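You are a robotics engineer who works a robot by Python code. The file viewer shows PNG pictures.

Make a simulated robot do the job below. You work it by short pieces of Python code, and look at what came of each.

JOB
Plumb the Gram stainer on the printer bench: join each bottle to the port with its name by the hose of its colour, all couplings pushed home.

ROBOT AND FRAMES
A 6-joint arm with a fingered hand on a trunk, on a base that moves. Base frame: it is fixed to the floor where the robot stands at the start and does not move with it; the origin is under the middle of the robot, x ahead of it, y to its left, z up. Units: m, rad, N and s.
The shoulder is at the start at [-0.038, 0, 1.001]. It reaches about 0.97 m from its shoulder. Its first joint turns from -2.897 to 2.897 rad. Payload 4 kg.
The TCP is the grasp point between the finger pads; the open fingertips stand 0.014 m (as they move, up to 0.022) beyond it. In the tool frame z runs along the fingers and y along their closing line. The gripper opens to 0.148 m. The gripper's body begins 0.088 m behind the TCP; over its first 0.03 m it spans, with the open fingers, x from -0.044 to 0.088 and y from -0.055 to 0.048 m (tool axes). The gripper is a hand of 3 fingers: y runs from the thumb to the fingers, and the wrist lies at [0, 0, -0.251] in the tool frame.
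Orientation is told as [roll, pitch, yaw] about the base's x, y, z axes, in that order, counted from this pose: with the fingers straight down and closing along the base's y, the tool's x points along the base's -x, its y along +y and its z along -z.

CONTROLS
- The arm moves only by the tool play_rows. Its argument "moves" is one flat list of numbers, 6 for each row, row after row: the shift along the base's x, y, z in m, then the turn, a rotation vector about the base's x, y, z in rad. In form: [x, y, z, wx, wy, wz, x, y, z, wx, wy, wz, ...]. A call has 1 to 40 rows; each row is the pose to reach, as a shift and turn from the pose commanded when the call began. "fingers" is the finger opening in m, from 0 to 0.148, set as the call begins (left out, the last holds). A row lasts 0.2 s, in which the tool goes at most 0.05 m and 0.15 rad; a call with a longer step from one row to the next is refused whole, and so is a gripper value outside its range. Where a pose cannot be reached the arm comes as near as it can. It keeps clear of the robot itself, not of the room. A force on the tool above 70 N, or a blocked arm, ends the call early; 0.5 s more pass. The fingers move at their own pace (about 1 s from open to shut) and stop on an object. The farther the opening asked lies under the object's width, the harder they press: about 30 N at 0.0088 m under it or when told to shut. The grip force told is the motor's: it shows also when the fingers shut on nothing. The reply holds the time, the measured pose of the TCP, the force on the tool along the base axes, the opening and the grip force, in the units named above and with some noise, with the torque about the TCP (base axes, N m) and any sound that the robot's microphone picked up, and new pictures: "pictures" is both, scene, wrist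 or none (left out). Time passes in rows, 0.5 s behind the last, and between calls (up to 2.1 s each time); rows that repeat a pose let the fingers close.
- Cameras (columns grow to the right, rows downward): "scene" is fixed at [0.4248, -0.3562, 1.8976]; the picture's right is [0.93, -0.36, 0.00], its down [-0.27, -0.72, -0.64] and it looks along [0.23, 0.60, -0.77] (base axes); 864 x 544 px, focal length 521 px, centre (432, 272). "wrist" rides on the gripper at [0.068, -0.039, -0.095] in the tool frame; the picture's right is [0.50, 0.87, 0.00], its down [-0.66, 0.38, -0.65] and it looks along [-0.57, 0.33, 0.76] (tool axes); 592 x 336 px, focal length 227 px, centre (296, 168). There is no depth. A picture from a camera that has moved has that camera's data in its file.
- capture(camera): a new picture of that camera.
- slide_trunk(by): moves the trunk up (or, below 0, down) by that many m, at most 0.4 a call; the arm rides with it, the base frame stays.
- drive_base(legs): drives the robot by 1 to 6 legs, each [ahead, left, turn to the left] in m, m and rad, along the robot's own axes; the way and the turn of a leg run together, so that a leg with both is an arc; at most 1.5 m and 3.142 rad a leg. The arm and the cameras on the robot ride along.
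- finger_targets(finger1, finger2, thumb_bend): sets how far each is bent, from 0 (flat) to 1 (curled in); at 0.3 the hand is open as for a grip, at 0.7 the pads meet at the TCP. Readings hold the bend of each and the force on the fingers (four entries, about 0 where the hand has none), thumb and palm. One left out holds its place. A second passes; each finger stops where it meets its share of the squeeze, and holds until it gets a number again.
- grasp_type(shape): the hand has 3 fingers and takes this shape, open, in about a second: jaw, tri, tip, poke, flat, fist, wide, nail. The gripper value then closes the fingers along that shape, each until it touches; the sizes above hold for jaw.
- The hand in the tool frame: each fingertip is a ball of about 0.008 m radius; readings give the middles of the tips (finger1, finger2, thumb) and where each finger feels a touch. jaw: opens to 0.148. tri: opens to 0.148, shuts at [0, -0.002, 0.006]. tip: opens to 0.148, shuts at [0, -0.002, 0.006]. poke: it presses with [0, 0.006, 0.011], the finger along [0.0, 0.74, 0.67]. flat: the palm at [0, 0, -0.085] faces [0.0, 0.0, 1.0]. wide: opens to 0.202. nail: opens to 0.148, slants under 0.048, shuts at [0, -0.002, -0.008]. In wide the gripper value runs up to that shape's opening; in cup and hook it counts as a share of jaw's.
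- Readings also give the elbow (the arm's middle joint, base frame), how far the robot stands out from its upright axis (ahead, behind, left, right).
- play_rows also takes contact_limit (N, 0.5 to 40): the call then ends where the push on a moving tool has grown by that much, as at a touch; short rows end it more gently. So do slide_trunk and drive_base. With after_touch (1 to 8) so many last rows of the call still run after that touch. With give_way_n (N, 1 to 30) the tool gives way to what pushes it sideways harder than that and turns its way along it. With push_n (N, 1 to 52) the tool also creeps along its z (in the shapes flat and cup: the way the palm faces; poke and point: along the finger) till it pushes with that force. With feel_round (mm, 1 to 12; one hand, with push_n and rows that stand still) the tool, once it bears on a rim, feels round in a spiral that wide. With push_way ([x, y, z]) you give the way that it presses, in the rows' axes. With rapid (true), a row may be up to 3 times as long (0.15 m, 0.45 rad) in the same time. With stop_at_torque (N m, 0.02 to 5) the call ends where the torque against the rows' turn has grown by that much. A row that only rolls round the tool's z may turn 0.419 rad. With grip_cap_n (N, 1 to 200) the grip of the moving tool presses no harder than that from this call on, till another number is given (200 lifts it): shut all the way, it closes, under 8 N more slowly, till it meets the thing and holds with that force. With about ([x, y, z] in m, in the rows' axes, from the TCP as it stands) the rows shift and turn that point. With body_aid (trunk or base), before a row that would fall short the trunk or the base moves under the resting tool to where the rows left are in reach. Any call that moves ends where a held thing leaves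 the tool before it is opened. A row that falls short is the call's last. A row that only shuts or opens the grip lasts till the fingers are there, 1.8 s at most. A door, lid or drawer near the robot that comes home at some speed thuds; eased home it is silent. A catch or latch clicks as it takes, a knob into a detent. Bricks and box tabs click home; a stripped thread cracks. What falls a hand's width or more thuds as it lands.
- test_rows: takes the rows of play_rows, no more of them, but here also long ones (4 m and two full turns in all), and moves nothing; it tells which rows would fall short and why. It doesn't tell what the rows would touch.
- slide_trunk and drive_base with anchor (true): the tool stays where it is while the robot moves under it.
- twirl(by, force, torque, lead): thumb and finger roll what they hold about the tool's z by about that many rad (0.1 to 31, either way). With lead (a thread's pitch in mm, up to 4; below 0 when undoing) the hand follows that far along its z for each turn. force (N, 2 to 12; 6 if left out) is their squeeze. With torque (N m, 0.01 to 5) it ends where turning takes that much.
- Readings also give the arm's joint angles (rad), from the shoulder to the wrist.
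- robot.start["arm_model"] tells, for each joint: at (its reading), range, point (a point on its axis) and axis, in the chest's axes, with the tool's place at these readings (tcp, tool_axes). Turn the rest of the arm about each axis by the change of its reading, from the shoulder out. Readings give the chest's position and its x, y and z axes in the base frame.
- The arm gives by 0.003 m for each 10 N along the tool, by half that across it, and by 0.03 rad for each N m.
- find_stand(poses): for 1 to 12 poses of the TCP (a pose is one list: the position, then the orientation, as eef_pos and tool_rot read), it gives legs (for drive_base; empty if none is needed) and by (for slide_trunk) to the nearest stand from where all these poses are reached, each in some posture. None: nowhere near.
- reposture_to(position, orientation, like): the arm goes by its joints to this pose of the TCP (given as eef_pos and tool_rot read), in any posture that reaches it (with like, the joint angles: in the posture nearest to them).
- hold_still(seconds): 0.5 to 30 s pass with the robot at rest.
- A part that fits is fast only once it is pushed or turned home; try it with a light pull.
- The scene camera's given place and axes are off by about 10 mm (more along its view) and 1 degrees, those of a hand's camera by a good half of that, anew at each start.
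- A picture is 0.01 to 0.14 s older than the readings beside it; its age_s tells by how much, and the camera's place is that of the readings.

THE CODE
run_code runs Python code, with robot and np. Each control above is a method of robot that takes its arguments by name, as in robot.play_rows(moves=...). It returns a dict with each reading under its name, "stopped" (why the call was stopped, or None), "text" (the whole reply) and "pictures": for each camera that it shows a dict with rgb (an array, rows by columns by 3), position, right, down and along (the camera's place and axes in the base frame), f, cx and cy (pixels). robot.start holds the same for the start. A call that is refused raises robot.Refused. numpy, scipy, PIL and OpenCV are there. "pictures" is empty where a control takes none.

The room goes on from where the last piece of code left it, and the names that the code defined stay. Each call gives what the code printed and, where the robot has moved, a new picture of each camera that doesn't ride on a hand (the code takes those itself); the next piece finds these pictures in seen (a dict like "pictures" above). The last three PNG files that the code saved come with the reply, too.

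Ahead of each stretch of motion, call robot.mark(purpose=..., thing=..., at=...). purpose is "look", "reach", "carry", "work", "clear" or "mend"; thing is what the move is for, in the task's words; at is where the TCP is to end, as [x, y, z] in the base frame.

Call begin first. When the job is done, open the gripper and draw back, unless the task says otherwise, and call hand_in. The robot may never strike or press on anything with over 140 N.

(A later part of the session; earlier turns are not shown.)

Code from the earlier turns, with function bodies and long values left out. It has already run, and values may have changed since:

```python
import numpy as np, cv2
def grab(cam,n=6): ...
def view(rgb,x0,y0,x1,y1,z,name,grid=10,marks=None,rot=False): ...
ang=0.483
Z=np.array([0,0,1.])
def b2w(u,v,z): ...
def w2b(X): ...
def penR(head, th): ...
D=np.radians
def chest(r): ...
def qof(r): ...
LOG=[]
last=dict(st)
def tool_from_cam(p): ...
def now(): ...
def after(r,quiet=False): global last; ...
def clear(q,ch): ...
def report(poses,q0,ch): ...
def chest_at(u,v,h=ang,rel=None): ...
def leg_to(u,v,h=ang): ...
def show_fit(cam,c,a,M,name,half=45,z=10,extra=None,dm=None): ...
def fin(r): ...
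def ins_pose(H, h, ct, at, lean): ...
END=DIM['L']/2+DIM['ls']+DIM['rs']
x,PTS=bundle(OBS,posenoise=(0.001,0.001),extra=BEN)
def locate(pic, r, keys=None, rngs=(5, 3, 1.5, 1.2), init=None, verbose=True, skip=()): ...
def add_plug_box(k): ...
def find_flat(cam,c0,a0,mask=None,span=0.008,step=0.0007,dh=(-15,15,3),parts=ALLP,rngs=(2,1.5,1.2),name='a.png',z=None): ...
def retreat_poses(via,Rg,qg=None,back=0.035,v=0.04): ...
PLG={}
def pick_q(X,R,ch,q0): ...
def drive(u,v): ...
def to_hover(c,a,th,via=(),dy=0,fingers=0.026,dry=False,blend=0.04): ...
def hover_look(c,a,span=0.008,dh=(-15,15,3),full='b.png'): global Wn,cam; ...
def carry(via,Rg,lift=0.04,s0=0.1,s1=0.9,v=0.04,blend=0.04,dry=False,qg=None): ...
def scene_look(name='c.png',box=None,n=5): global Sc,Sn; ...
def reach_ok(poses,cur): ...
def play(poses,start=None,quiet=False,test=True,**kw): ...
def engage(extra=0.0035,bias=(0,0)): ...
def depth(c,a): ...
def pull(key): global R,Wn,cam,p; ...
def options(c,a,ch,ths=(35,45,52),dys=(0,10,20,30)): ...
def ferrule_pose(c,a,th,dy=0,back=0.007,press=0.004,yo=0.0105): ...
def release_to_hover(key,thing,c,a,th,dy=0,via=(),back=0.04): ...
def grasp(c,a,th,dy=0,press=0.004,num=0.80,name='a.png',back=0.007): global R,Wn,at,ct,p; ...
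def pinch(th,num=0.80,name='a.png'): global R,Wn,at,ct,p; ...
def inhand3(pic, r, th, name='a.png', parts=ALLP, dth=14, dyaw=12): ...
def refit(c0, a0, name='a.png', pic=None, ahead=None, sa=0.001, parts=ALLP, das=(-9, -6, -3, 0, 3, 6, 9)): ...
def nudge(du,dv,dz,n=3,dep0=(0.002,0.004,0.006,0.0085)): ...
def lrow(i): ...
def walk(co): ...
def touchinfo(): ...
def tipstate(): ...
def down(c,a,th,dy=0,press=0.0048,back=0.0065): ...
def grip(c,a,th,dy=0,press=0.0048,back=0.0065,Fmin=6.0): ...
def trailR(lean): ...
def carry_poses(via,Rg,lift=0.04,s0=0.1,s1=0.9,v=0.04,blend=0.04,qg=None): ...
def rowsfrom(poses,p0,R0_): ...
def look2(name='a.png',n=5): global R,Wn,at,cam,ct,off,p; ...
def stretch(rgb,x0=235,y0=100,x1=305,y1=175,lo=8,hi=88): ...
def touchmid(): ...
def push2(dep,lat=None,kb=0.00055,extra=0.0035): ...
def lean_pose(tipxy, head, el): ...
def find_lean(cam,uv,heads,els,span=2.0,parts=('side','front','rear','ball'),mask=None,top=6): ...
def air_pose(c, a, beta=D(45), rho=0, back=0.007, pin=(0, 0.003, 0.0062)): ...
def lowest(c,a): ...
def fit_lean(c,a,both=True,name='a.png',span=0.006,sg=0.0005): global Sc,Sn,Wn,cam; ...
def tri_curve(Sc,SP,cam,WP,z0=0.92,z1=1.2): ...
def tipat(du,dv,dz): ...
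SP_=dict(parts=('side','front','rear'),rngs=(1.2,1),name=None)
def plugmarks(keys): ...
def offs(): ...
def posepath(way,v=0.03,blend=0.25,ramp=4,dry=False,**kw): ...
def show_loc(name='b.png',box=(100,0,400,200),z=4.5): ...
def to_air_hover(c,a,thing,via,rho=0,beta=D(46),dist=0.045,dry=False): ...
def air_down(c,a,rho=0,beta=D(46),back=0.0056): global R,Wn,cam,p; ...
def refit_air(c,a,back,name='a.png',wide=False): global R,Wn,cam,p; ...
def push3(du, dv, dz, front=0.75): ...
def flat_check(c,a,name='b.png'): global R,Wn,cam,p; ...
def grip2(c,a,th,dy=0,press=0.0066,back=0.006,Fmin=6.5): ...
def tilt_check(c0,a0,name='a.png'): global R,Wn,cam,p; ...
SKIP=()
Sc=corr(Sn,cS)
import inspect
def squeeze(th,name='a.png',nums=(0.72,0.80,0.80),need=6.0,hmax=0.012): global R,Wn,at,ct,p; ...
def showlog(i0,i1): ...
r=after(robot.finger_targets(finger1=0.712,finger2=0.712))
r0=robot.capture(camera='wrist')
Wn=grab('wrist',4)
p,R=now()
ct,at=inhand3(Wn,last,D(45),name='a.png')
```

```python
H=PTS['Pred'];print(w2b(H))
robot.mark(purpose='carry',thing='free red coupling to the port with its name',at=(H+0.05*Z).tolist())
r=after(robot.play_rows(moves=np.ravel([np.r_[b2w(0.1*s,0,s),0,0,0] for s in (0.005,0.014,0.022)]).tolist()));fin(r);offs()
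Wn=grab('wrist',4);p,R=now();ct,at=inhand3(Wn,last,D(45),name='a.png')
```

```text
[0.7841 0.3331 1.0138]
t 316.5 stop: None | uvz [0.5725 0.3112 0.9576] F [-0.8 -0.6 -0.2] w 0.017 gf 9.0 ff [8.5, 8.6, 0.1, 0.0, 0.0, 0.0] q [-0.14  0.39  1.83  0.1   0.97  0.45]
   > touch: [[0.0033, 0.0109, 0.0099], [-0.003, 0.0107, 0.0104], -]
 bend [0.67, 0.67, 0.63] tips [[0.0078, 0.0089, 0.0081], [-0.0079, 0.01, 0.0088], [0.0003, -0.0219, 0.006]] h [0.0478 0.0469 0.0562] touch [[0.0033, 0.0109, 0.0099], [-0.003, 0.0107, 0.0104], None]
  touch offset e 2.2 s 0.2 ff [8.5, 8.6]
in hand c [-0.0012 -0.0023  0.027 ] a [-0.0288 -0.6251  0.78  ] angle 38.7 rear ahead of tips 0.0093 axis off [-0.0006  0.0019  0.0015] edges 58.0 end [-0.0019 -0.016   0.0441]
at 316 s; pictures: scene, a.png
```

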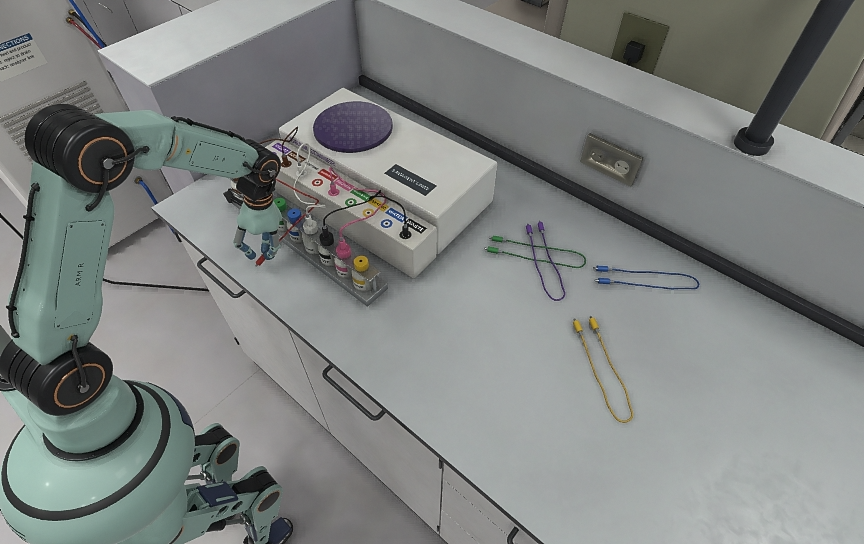

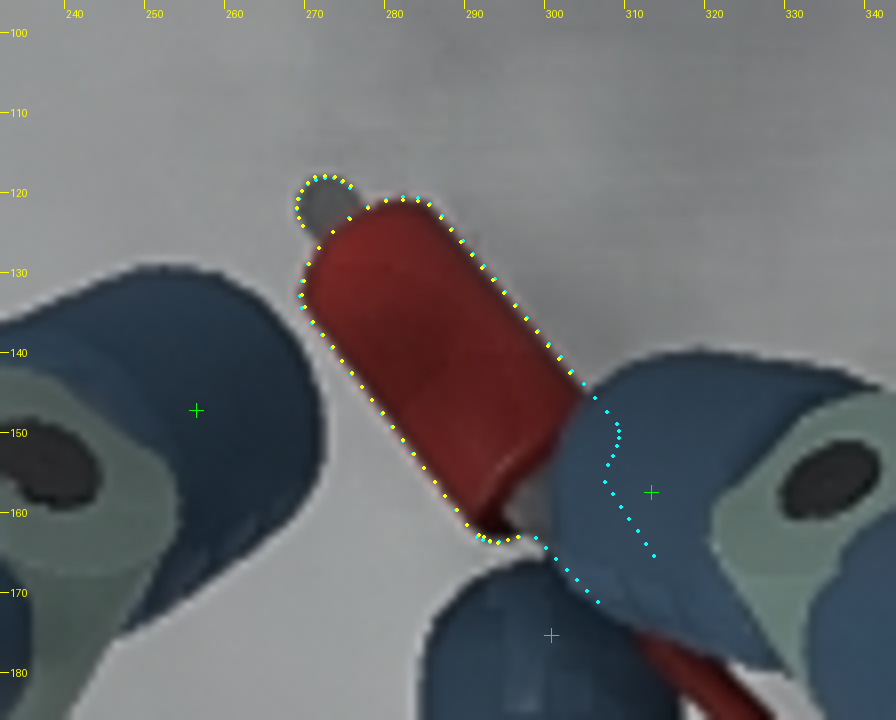

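```python
scene_look('c.png',dict(u0=0.5,u1=0.92,v0=0.0,v1=0.6,res=0.0006))
for lean in (160,168,175,200,215):
    Xi,Ri=ins_pose(H,0.018,ct,at,D(lean));print(lean,w2b(Xi))
    try:
        via=[b2w(0.60,0.30,1.09),b2w(0.68,0.285,1.17),b2w(0.755,0.32,1.16),Xi+0.035*Z,Xi]
        poses,cur=carry_poses(via,Ri,lift=0.02,s0=0.05,s1=0.88,v=0.036,blend=0.04);ok,Q=report(poses[1:],qof(last),chest(last));print(ok,reach_ok(poses,cur))
    except Exception as e_: print('x',e_)
```

```text
160 [0.7704 0.3393 1.0763]
rows 14 err 0.0000 margin [2.52 1.5  0.71 1.99 1.   1.63] min|j6| 0.61 maxstep 0.13 clear 0.036 (part 8,row 0) qend [-0.35  0.35  1.67 -0.87  0.61  1.37]
True True
168 [0.7696 0.3374 1.0763]
rows 14 err 0.0000 margin [2.56 1.48 0.69 2.04 1.   1.8 ] min|j6| 0.49 maxstep 0.13 clear 0.036 (part 8,row 0) qend [-0.31  0.32  1.72 -0.82  0.49  1.2 ]
True True
175 [0.7692 0.3356 1.0763]
rows 14 err 0.0000 margin [2.6  1.46 0.67 2.15 1.   2.02] min|j6| 0.39 maxstep 0.11 clear 0.036 (part 8,row 0) qend [-0.27  0.3   1.76 -0.71  0.39  0.98]
True True
200 [0.7696 0.329  1.0763]
rows 14 err 0.0000 margin [2.72 1.45 0.64 2.41 1.   2.42] min|j6| 0.31 maxstep 0.14 clear 0.036 (part 8,row 0) qend [-0.11  0.28  1.77  0.45  0.31 -0.58]
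True True
215 [0.7711 0.3254 1.0763]
rows 15 err 0.0000 margin [2.72 1.48 0.68 2.09 1.   1.87] min|j6| 0.51 maxstep 0.18 clear 0.036 (part 8,row 0) qend [-0.02  0.32  1.71  0.77  0.51 -1.14]
True True
at 316 s; pictures: scene, c.png
```

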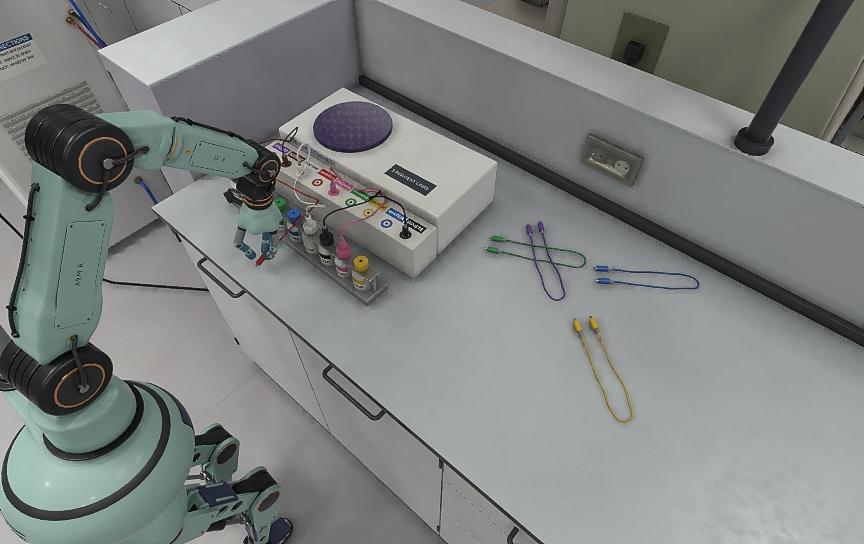

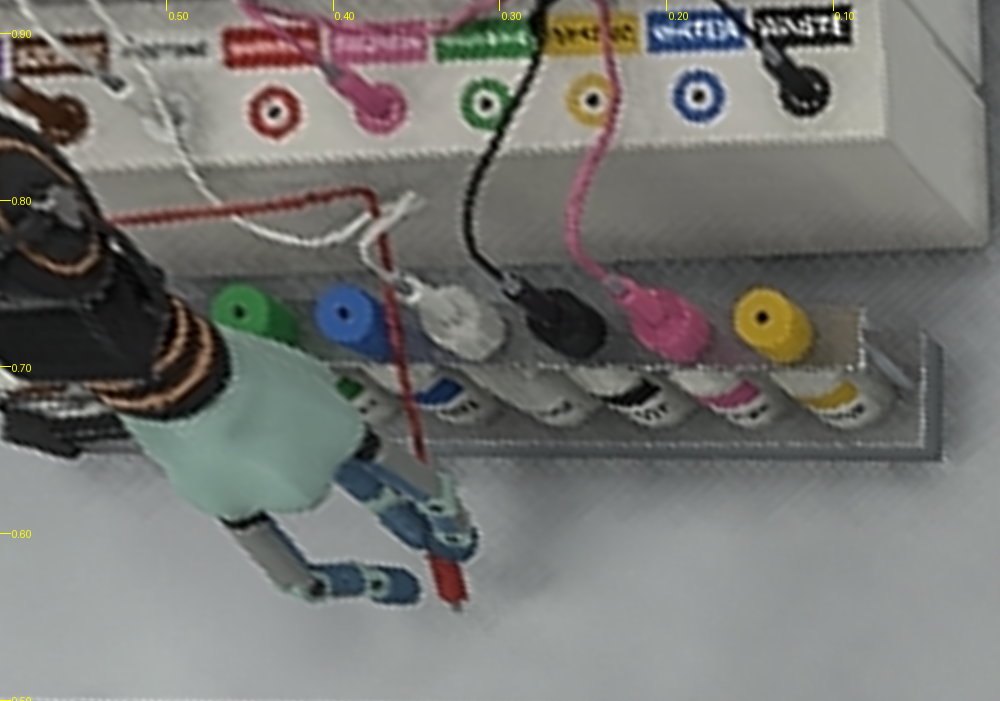

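```python
Xi,Ri=ins_pose(H,0.018,ct,at,D(168))
via=[b2w(0.60,0.305,1.09),b2w(0.68,0.30,1.175),b2w(0.76,0.33,1.165),Xi+0.035*Z,Xi]
r=carry(via,Ri,lift=0.02,s0=0.05,s1=0.88,v=0.036,blend=0.04);fin(r);offs()
look2();view(Wn['rgb'],0,0,592,336,1.6,'b.png',grid=40)
```

```text
rows 14 err 0.0000 margin [2.56 1.48 0.69 2.04 1.   1.8 ] min|j6| 0.49 maxstep 0.13 clear 0.036 (part 8,row 0) qend [-0.31  0.32  1.72 -0.82  0.49  1.2 ]
t 320.2 stop: None | uvz [0.7708 0.3374 1.0764] F [ 0.1 -0.4 -1.2] w 0.0165 gf 8.4 ff [8.5, 8.4, 0.0, 0.0, 0.0, 0.0] q [-0.3   0.32  1.72 -0.82  0.49  1.19]
   > touch: [[0.0032, 0.0101, 0.01], [-0.0033, 0.0107, 0.0097], -]
 bend [0.67, 0.67, 0.63] tips [[0.0078, 0.0089, 0.0081], [-0.0079, 0.01, 0.0088], [0.0003, -0.0219, 0.006]] h [0.1759 0.1756 0.158 ] touch [[0.0032, 0.0101, 0.01], [-0.0033, 0.0107, 0.0097], None]
  touch offset e 1.7 s 0.3 ff [8.5, 8.4]
locate: shift [ 0.1 -0.8 -0.9] rot [ 0.6 -0.5 -2. ] edges 248 med err 0.19
in hand c [-0.0017 -0.0019  0.0278] a [-0.0228 -0.6189  0.7851] angle 38.3 rear ahead of tips 0.0097 pivot moved [-0.6  0.3  0.7] score 42.4
end-H [ 2.15 -1.33 16.75] axis [ 0.008  0.003 -1.   ]
at 320 s; pictures: scene, a.png, b.png
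```

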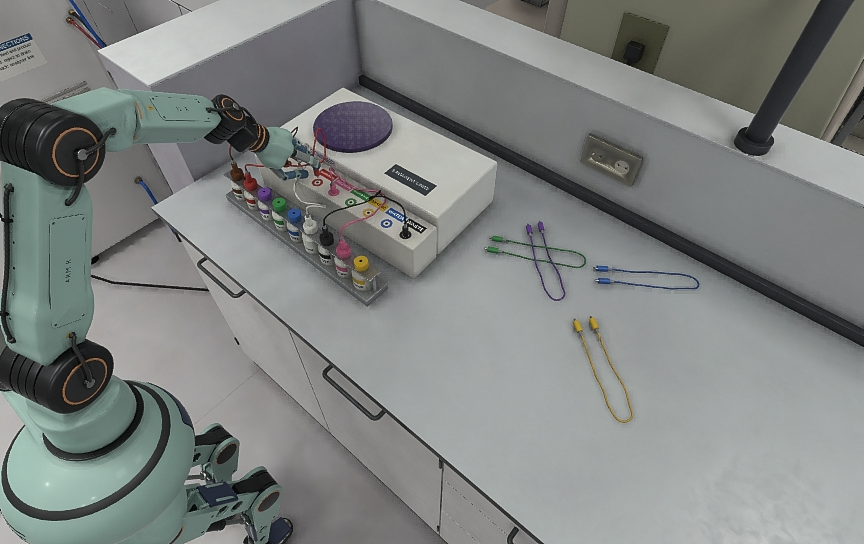

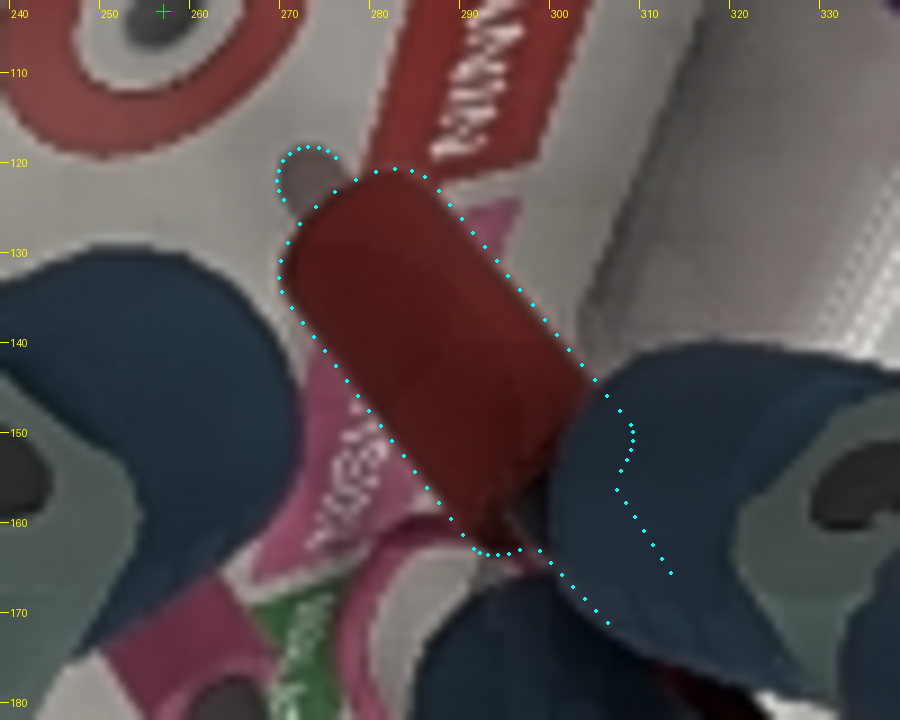

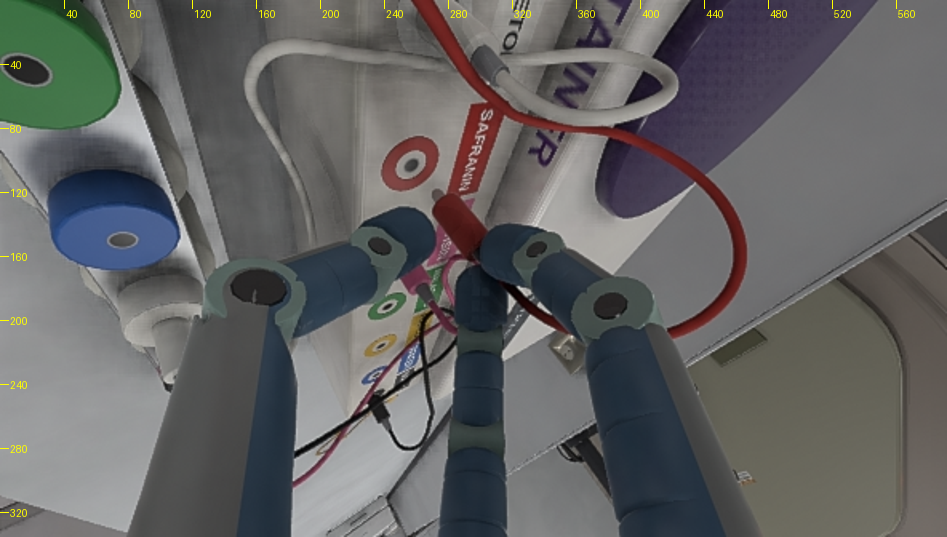

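```python
robot.mark(purpose='work',thing='push the red coupling home in the SAFRANIN port',at=(p-0.03*Z).tolist())
c,a=engage(); touchinfo(); offs()
```

```text
t 321.9 stop: None | uvz [0.7678 0.3388 1.0572] F [-0.   0.1  5.1] w 0.0175 gf 9.6 ff [9.7, 9.7, 0.0, 0.0, 0.1, 0.0] q [-0.31  0.34  1.74 -0.88  0.46  1.27]
   > touch: [[0.0032, 0.011, 0.0096], [-0.0034, 0.0113, 0.0089], -]
 bend [0.67, 0.67, 0.63] tips [[0.0083, 0.0101, 0.0073], [-0.0081, 0.0109, 0.0087], [0.0003, -0.0219, 0.006]] h [0.158  0.1569 0.1388] touch [[0.0032, 0.011, 0.0096], [-0.0034, 0.0113, 0.0089], None]
locate: shift [ 0.1 -0.4 -2. ] rot [ 1.  -0.2 -1.7] edges 252 med err 0.19
in socket: end-H [ 0.25 -0.36 -2.69] axis [ 0.043 -0.048 -0.998] by tips [ 0.077 -0.051 -0.996] tips height 0.0416 score 39.1
  tips [-3.4  2.2 41.6] touch [-2.2  1.7 41. ] F [-0.   0.1  5.1] torque about hole [ 0.037 -0.018  0.008]
  touch offset e 1.3 s 0.4 ff [9.7, 9.7]
at 322 s; pictures: scene, a.png
```

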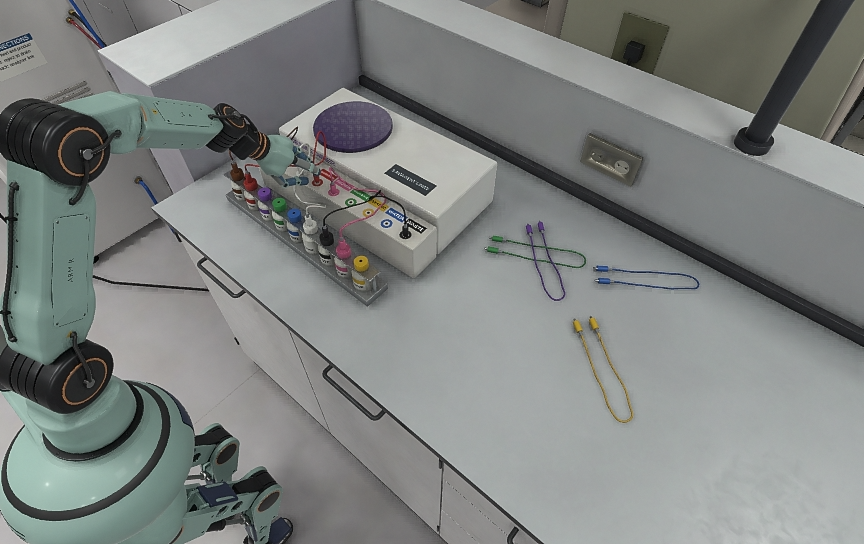

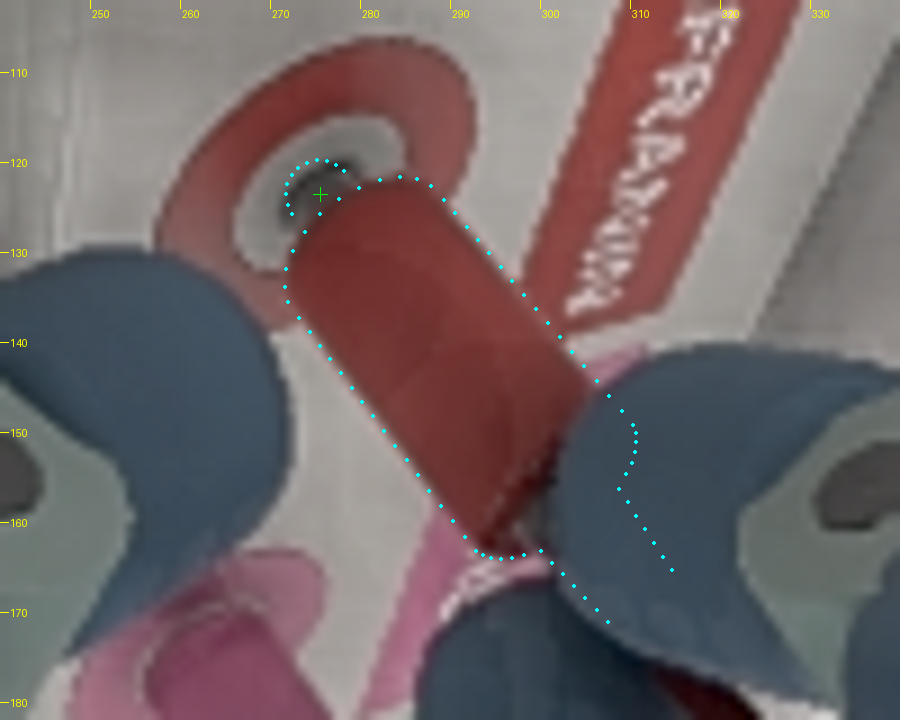

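```python
s,c,a=push3(-0.8,-0.2,-15,front=0.8);offs();print(s)
```

```text
t 323.2 stop: None | uvz [0.7654 0.3395 1.0475] F [-1.2  0.3 14. ] w 0.0202 gf 11.7 ff [12.1, 11.4, 0.0, 0.0, 0.0, 0.0] q [-0.31  0.35  1.76 -0.95  0.44  1.34]
   > touch: [[0.004, 0.0139, 0.0105], [-0.0024, 0.0148, 0.0099], -]
   > heard: snap
 bend [0.66, 0.66, 0.63] tips [[0.0076, 0.0122, 0.0081], [-0.0075, 0.014, 0.0096], [0.0003, -0.0219, 0.006]] h [0.1491 0.1486 0.1291] touch [[0.004, 0.0139, 0.0105], [-0.0024, 0.0148, 0.0099], None]
locate: shift [ 1.2 -1.1 -1.2] rot [ 0.3  0.9 -2.7] edges 245 med err 0.18
in socket: end-H [ 0.18 -0.55 -8.49] axis [ 0.003 -0.041 -0.999] by tips [ 0.062 -0.042 -0.997] tips height 0.0338 score 36.9
  tips [-2.2  1.5 33.8] touch [-0.3  1.8 33.6] F [-1.2  0.3 14. ] torque about hole [ 0.007 -0.012  0.031]
  touch offset e 1.8 s 0.1 ff [12.1, 11.4]
True
at 323 s; pictures: scene, a.png
```

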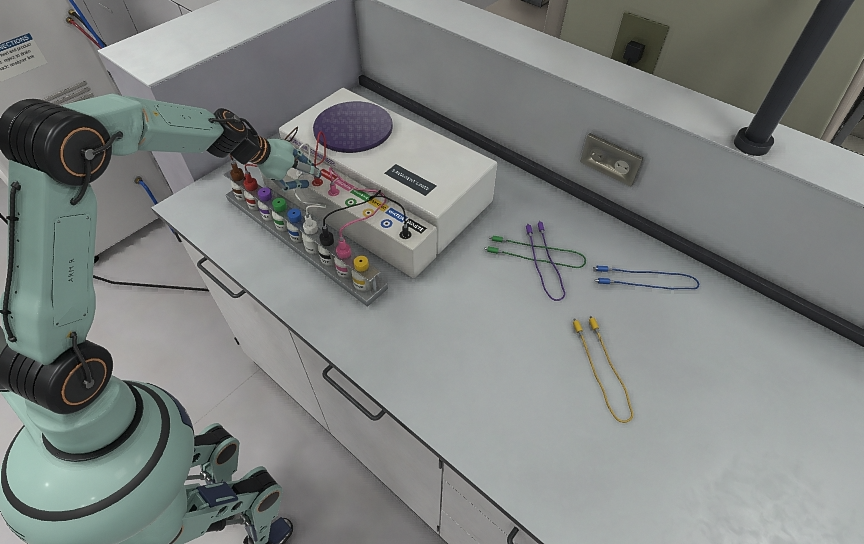

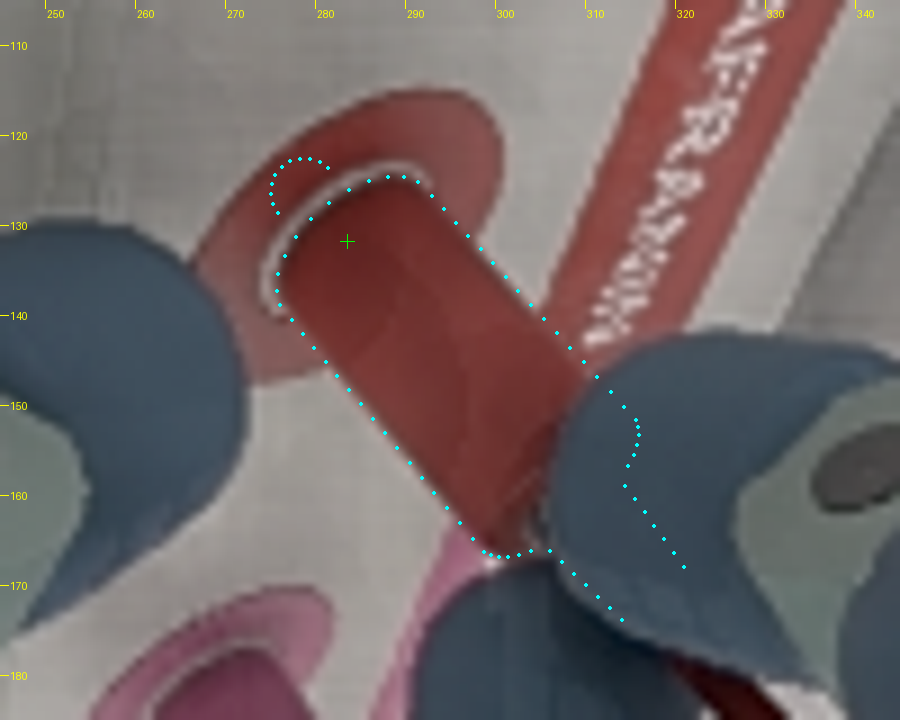

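```python
pull('Pred');offs()
scene_look('c.png',dict(u0=0.5,u1=1.28,v0=-0.68,v1=0.2,res=0.0008))
```

```text
t 324.4 stop: None | uvz [0.7681 0.3388 1.0513] F [-0.8 -1.1 -1.8] w 0.0161 gf 7.9 ff [7.9, 7.9, 0.1, 0.0, 0.1, 0.1] q [-0.3   0.35  1.74 -0.88  0.46  1.27]
   > touch: [[0.0025, 0.0112, 0.0101], [-0.0024, 0.0105, 0.0097], -]
 bend [0.67, 0.67, 0.63] tips [[0.0084, 0.0095, 0.0074], [-0.0072, 0.0093, 0.0087], [0.0003, -0.0219, 0.006]] h [0.1515 0.15   0.133 ] touch [[0.0025, 0.0112, 0.0101], [-0.0024, 0.0105, 0.0097], None]
locate: shift [ 1.1 -1.1 -1.1] rot [-0.6  0.5 -2.8] edges 233 med err 0.19
  touch offset e 2.3 s 0.3 ff [7.9, 7.9]
at 324 s; pictures: scene, a.png, c.png
```

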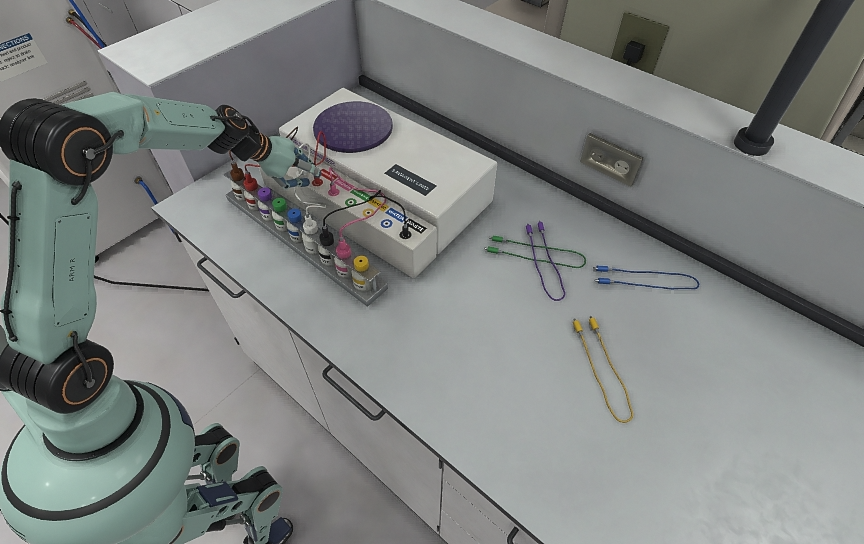

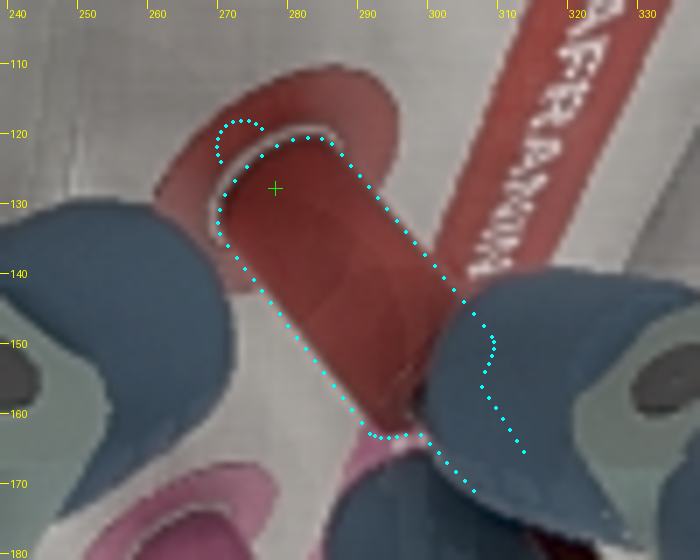

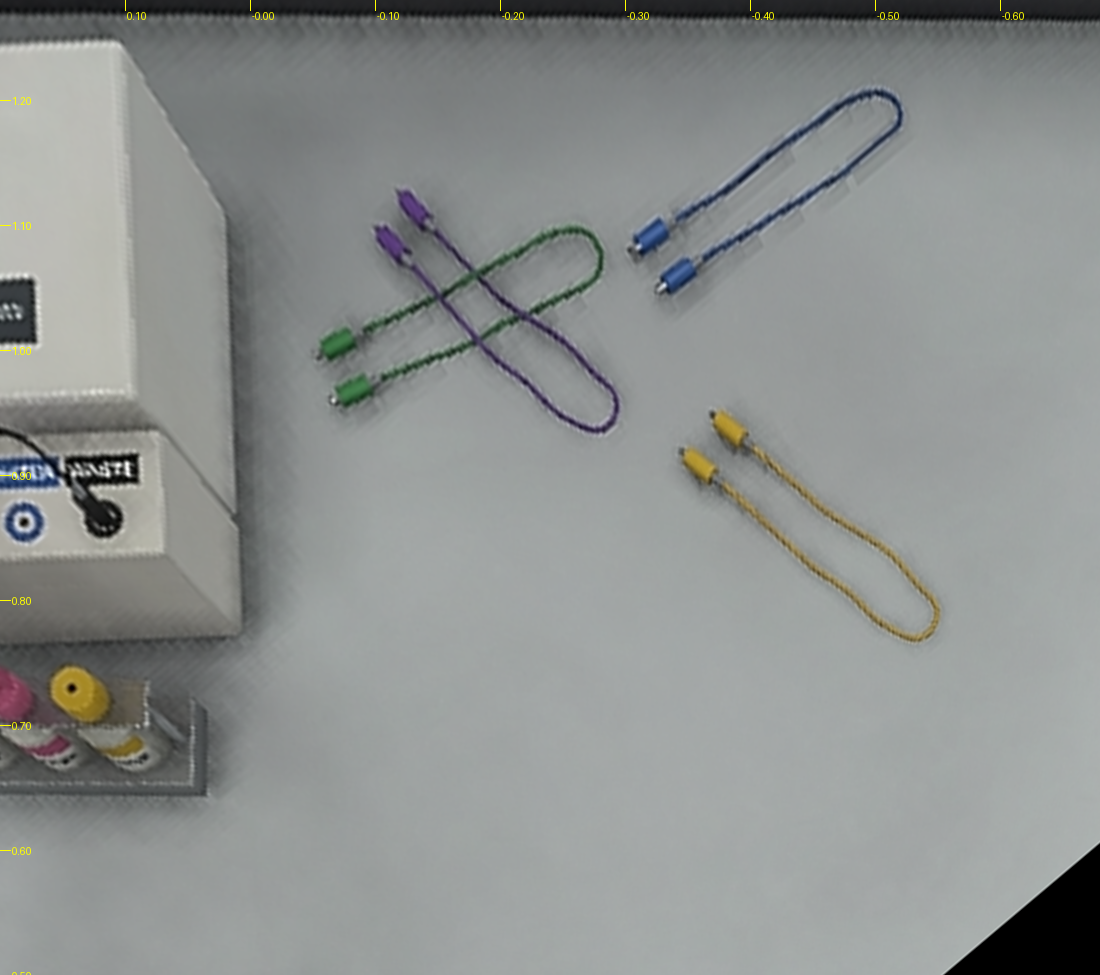

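```python
r=after(robot.play_rows(moves=[0,0,0.0018,0,0,0,0,0,0.0028,0,0,0]));fin(r);offs()
Wn=grab('wrist',4);cam,p,R=locate(Wn,last,skip=SKIP)
g=dict(cam);g['rgb']=(255*(Wn['rgb']/255.)**0.7).astype(np.uint8);show_fit(g,H+(END-0.0085)*Z,-Z,None,'a.png',half=40,z=7,extra=[H])
print(r['text'])
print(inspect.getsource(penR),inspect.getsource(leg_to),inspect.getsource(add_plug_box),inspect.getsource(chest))
print({k:(w2b(v[0]).round(3),np.degrees(np.arctan2(w2b(v[1])[1],w2b(v[1])[0])).round(0)) for k,v in PLG.items()})
```

```text
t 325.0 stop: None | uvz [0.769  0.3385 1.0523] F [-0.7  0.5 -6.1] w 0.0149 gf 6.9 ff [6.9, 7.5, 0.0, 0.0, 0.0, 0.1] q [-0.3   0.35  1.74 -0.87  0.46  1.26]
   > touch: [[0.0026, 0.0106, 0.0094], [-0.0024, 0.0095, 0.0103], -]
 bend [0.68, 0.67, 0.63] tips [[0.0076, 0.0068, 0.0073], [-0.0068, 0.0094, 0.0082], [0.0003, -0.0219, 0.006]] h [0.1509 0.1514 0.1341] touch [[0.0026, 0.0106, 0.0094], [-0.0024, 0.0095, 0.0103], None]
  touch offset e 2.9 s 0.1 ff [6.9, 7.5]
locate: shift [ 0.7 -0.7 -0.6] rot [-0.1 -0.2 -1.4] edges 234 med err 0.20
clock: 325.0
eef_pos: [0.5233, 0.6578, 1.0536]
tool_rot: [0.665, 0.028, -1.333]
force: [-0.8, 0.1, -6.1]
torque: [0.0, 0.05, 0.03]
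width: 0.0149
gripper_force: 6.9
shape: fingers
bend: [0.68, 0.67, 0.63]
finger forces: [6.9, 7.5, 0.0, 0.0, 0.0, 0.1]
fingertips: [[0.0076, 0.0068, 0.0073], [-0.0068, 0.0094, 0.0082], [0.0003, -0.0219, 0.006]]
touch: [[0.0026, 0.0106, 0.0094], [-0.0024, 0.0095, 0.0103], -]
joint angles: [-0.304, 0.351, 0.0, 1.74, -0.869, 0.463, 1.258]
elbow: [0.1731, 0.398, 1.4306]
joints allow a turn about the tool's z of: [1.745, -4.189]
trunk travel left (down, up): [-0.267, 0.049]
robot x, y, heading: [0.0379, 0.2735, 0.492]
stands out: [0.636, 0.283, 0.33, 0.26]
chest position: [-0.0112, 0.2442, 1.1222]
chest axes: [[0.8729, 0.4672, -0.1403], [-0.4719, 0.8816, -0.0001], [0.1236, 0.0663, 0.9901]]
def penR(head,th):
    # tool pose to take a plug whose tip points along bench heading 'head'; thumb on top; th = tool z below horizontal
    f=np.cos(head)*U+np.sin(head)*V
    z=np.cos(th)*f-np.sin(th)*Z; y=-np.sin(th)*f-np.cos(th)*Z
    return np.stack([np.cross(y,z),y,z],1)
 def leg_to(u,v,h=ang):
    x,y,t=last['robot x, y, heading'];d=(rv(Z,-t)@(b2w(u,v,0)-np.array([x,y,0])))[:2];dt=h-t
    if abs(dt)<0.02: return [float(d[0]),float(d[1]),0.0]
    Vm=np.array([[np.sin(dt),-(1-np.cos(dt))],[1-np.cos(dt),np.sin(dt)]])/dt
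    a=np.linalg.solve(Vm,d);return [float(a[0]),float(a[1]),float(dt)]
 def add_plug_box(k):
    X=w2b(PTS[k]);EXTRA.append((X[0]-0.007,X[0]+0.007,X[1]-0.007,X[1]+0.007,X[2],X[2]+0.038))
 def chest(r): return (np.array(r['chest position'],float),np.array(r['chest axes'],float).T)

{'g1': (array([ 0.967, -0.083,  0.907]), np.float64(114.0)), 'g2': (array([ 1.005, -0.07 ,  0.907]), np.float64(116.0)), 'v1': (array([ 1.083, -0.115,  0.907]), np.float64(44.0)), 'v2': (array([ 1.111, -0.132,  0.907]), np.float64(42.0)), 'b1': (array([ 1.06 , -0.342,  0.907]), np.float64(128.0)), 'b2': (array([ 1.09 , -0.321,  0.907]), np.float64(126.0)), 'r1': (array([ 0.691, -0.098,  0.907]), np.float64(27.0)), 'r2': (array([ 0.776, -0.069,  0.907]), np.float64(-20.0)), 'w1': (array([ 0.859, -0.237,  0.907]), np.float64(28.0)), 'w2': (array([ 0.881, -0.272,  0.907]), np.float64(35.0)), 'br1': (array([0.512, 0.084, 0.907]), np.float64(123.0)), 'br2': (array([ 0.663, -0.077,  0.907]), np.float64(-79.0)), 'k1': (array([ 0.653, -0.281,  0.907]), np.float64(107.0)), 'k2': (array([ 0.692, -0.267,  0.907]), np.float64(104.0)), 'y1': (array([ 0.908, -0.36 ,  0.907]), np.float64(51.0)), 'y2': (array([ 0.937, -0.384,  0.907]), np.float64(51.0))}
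at 325 s; pictures: scene, a.png
```

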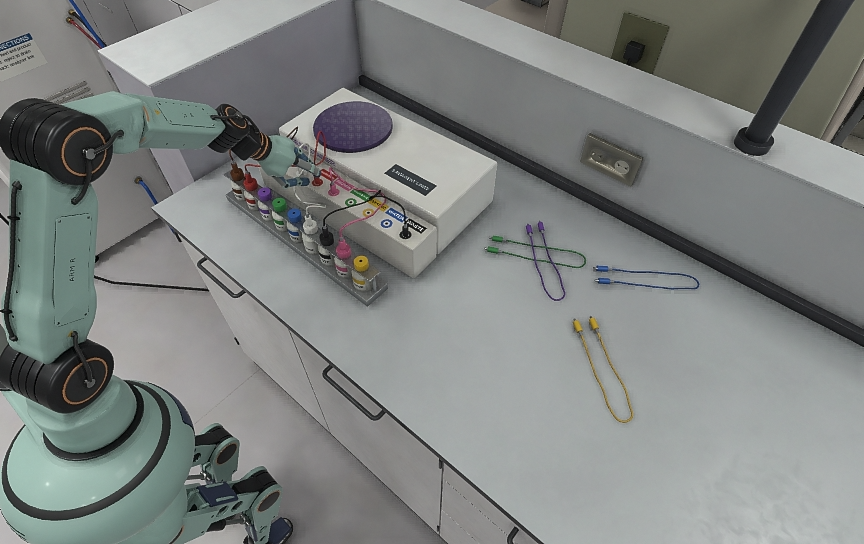

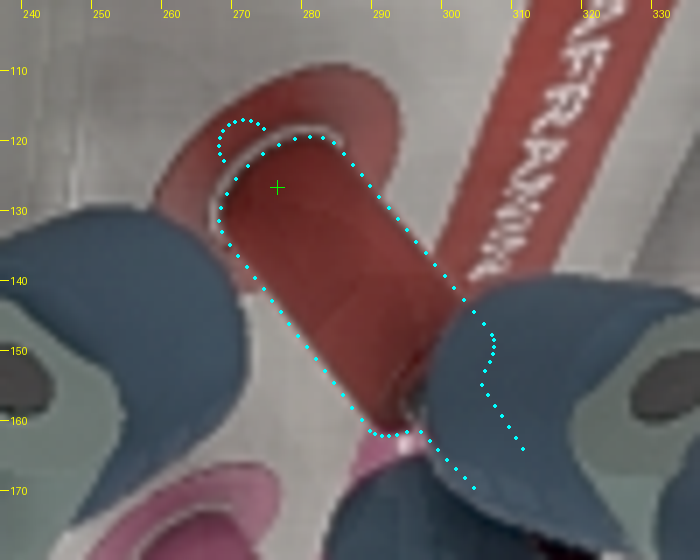

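```python
scene_look(None)
cy,ay=find_flat(Sc,*PLG['y1'],span=0.008,dh=(-15,15,3),**SP_)
ct0=np.array([-0.001,-0.0125,0.0195]);at0=np.array([0,-0.707,0.707])
for (bu,bv) in [(0.2,-0.18),(0.2,-0.25),(0.21,-0.2),(0.18,-0.25)]:
    ch=chest_at(bu,bv);print('base',bu,bv);options(cy,ay,ch,ths=(45,),dys=(0,-8))
    for key in ('Cyellow','Pyellow'):
        for lean in (170,186,200,215):
            Xi,Ri=ins_pose(PTS[key],0.0,ct0,at0,D(lean));q=pick_q(Xi,Ri,ch,qof(last))
            print('   ',key,lean,None if q is None else (q.round(2),np.round(clear(q,ch),3)))
```

```text
flat: uvz [ 0.9076 -0.3599  0.9068] head 50.8 tilt -0.00 score 55/56
base 0.2 -0.18
45 0 (array([0.51, 1.1 , 0.79, 0.94, 1.16, 1.34]), array([0.015, 9.   ])) [0.049 9.   ]
45 -8 (array([0.5 , 1.01, 0.99, 1.02, 1.  , 1.33]), array([0.015, 9.   ])) [0.049 9.   ]
    Cyellow 170 (array([-0.75,  0.28,  2.01, -1.36,  0.7 ,  1.99]), array([0.04, 8.  ]))
    Cyellow 186 (array([-0.66,  0.2 ,  2.12, -1.62,  0.45,  1.97]), array([0.043, 8.   ]))
    Cyellow 200 (array([-0.55,  0.16,  2.18, -2.02,  0.22,  2.12]), array([ 0.047, 10.   ]))
    Cyellow 215 (array([-0.43,  0.15,  2.17,  2.32,  0.12, -2.49]), array([ 0.043, 10.   ]))
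    Pyellow 170 (array([-0.73,  0.56,  1.47, -1.09,  0.77,  1.61]), array([ 0.028, 10.   ]))
    Pyellow 186 (array([-0.66,  0.47,  1.61, -1.15,  0.49,  1.45]), array([ 0.028, 10.   ]))
    Pyellow 200 (array([-0.58,  0.43,  1.68, -1.03,  0.25,  1.12]), array([ 0.029, 10.   ]))
    Pyellow 215 (array([-0.49,  0.42,  1.69,  0.31,  0.14, -0.44]), array([ 0.03, 10.  ]))
base 0.2 -0.25
45 0 (array([0.42, 0.98, 1.04, 1.01, 1.02, 1.28]), array([0.015, 9.   ])) [0.049 9.   ]
45 -8 (array([0.41, 0.91, 1.19, 1.09, 0.88, 1.28]), array([0.015, 9.   ])) [0.049 9.   ]
    Cyellow 170 (array([-0.86,  0.39,  1.83, -1.25,  0.8 ,  1.94]), array([0.04, 8.  ]))
    Cyellow 186 (array([-0.79,  0.3 ,  1.97, -1.45,  0.54,  1.88]), array([0.043, 8.   ]))
    Cyellow 200 (array([-0.7 ,  0.25,  2.04, -1.68,  0.31,  1.87]), array([ 0.047, 10.   ]))
    Cyellow 215 (array([-0.58,  0.23,  2.07, -2.59,  0.07,  2.52]), array([ 0.043, 10.   ]))
    Pyellow 170 (array([-0.81,  0.7 ,  1.23, -1.01,  0.89,  1.55]), array([ 0.028, 10.   ]))
    Pyellow 186 (array([-0.76,  0.59,  1.41, -1.05,  0.6 ,  1.39]), array([ 0.028, 10.   ]))
    Pyellow 200 (array([-0.69,  0.53,  1.51, -0.96,  0.37,  1.11]), array([ 0.029, 10.   ]))
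    Pyellow 215 (array([-0.6 ,  0.51,  1.54, -0.25,  0.2 ,  0.18]), array([ 0.03, 10.  ]))
base 0.21 -0.2
45 0 (array([0.49, 1.03, 0.95, 0.98, 1.1 , 1.28]), array([0.015, 9.   ])) [0.049 9.   ]
45 -8 (array([0.48, 0.95, 1.12, 1.06, 0.95, 1.28]), array([0.015, 9.   ])) [0.049 9.   ]
    Cyellow 170 (array([-0.8 ,  0.29,  1.99, -1.34,  0.74,  2.  ]), array([0.04, 8.  ]))
    Cyellow 186 (array([-0.72,  0.21,  2.11, -1.57,  0.49,  1.97]), array([0.043, 8.   ]))
    Cyellow 200 (array([-0.61,  0.17,  2.17, -1.91,  0.26,  2.06]), array([ 0.047, 10.   ]))
    Cyellow 215 (array([-0.49,  0.15,  2.18,  2.7 ,  0.1 , -2.84]), array([ 0.043, 10.   ]))
    Pyellow 170 (array([-0.77,  0.58,  1.44, -1.09,  0.8 ,  1.63]), array([ 0.028, 10.   ]))
    Pyellow 186 (array([-0.7 ,  0.49,  1.59, -1.15,  0.53,  1.47]), array([ 0.028, 10.   ]))
    Pyellow 200 (array([-0.62,  0.44,  1.67, -1.07,  0.29,  1.19]), array([ 0.029, 10.   ]))
    Pyellow 215 (array([-0.53,  0.42,  1.69,  0.06,  0.13, -0.16]), array([ 0.03, 10.  ]))
base 0.18 -0.25
45 0 (array([0.41, 1.04, 0.9 , 0.97, 1.05, 1.36]), array([0.015, 9.   ])) [0.049 9.   ]
45 -8 (array([0.39, 0.96, 1.07, 1.05, 0.9 , 1.36]), array([0.015, 9.   ])) [0.049 9.   ]
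    Cyellow 170 (array([-0.83,  0.42,  1.78, -1.24,  0.78,  1.89]), array([0.04, 8.  ]))
    Cyellow 186 (array([-0.76,  0.33,  1.92, -1.42,  0.52,  1.82]), array([0.043, 8.   ]))
    Cyellow 200 (array([-0.67,  0.28,  1.99, -1.62,  0.29,  1.79]), array([ 0.047, 10.   ]))
    Cyellow 215 (array([-0.56,  0.26,  2.01, -2.73,  0.03,  2.64]), array([ 0.043, 10.   ]))
    Pyellow 170 (array([-0.79,  0.74,  1.14, -0.98,  0.89,  1.48]), array([ 0.028, 10.   ]))
    Pyellow 186 (array([-0.73,  0.63,  1.34, -1.  ,  0.61,  1.31]), array([ 0.028, 10.   ]))
    Pyellow 200 (array([-0.66,  0.57,  1.44, -0.87,  0.37,  1.  ]), array([ 0.029, 10.   ]))
    Pyellow 215 (array([-0.58,  0.55,  1.46, -0.14,  0.23,  0.06]), array([ 0.03, 10.  ]))
at 325 s; pictures: none, as the robot has not moved
```

```python
Xg,Rg=ferrule_pose(cy,ay,D(45),0)
Xe=b2w(0.75,0.03,1.21)
poses=retreat_poses([b2w(0.70,0.31,1.19),b2w(0.715,0.17,1.23),Xe],Rg,back=0.04);ok,Q=report(poses[3:],qof(last),chest(last))
print(ok,reach_ok(poses,(p,R)),leg_to(0.195,-0.21))
if ok:
    robot.mark(purpose='reach',thing='coupling of the yellow hose',at=Xg.tolist())
    r=play(poses,start=(p,R),fingers=0.026)
    if not r['stopped']: r=drive(0.195,-0.21);print(w2b(np.r_[r['robot x, y, heading'][:2],0]),r['robot x, y, heading'][2]-ang)
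```

```text
rows 22 err 0.0000 margin [2.23 1.53 0.73 1.99 0.57 1.48] min|j6| 0.52 maxstep 0.12 clear 0.080 (part 10,row 0) qend [0.63 0.53 1.06 0.88 1.44 1.52]
True True [0.030498894291791433, -0.4349030270954001, 0.0]
t 330.4 stop: None | uvz [0.7473 0.0315 1.2139] F [-0.   0.1  0.4] w 0.0254 gf 0.1 ff [0.0, 0.1, 0.0, 0.1, 0.1, 0.1] q [0.63 0.52 1.05 0.87 1.45 1.53]
t 335.0 stop: None | uvz [ 0.7828 -0.4052  1.2121] F [-0.3  0.3  0.5] w 0.0254 gf 0.1 ff [0.1, 0.0, 0.0, 0.0, 0.0, 0.0] q [0.63 0.52 1.05 0.87 1.45 1.53]
[ 0.1921 -0.2149  0.    ] 0.01100000000000001
at 335 s; pictures: scene
```

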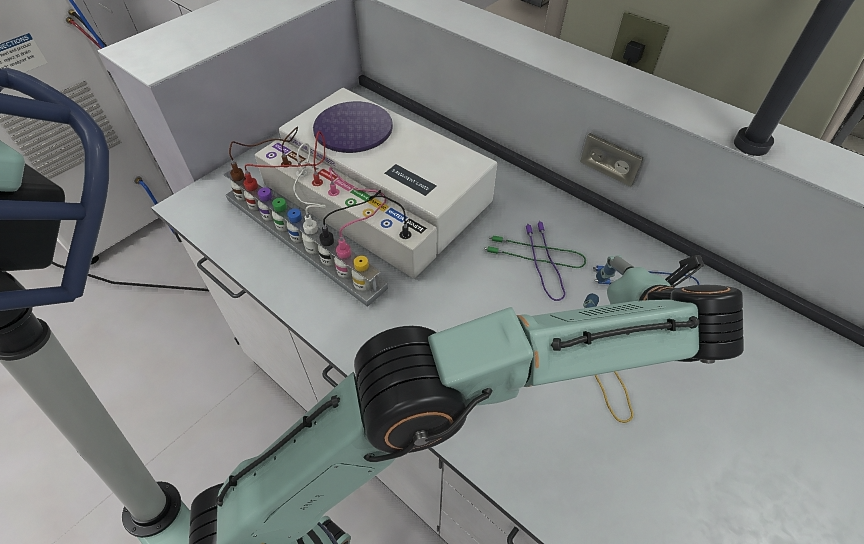

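```python
c,a=cy,ay
r=to_hover(c,a,D(45))
c,a=hover_look(c,a,span=0.01)
scene_look('c.png',dict(u0=0.58,u1=1.0,v0=0.0,v1=0.68,res=0.0006))
```

```text
rows 10 err 0.0000 margin [2.24 1.01 0.86 1.89 0.57 1.48] min|j6| 1.09 maxstep 0.07 clear 0.015 (part 8,row 9) qend [0.47 1.05 0.9  0.97 1.09 1.32]
t 337.2 stop: None | uvz [ 0.8762 -0.3965  0.9505] F [-0.8 -0.3  0.2] w 0.0254 gf 0.0 ff [0.0, 0.0, 0.1, 0.1, 0.1, 0.1] q [0.51 0.98 0.93 0.95 1.14 1.33]
flat: uvz [ 0.9064 -0.3555  0.9067] head 50.9 tilt 0.00 score 64/67
at 337 s; pictures: scene, a.png, b.png, c.png
```

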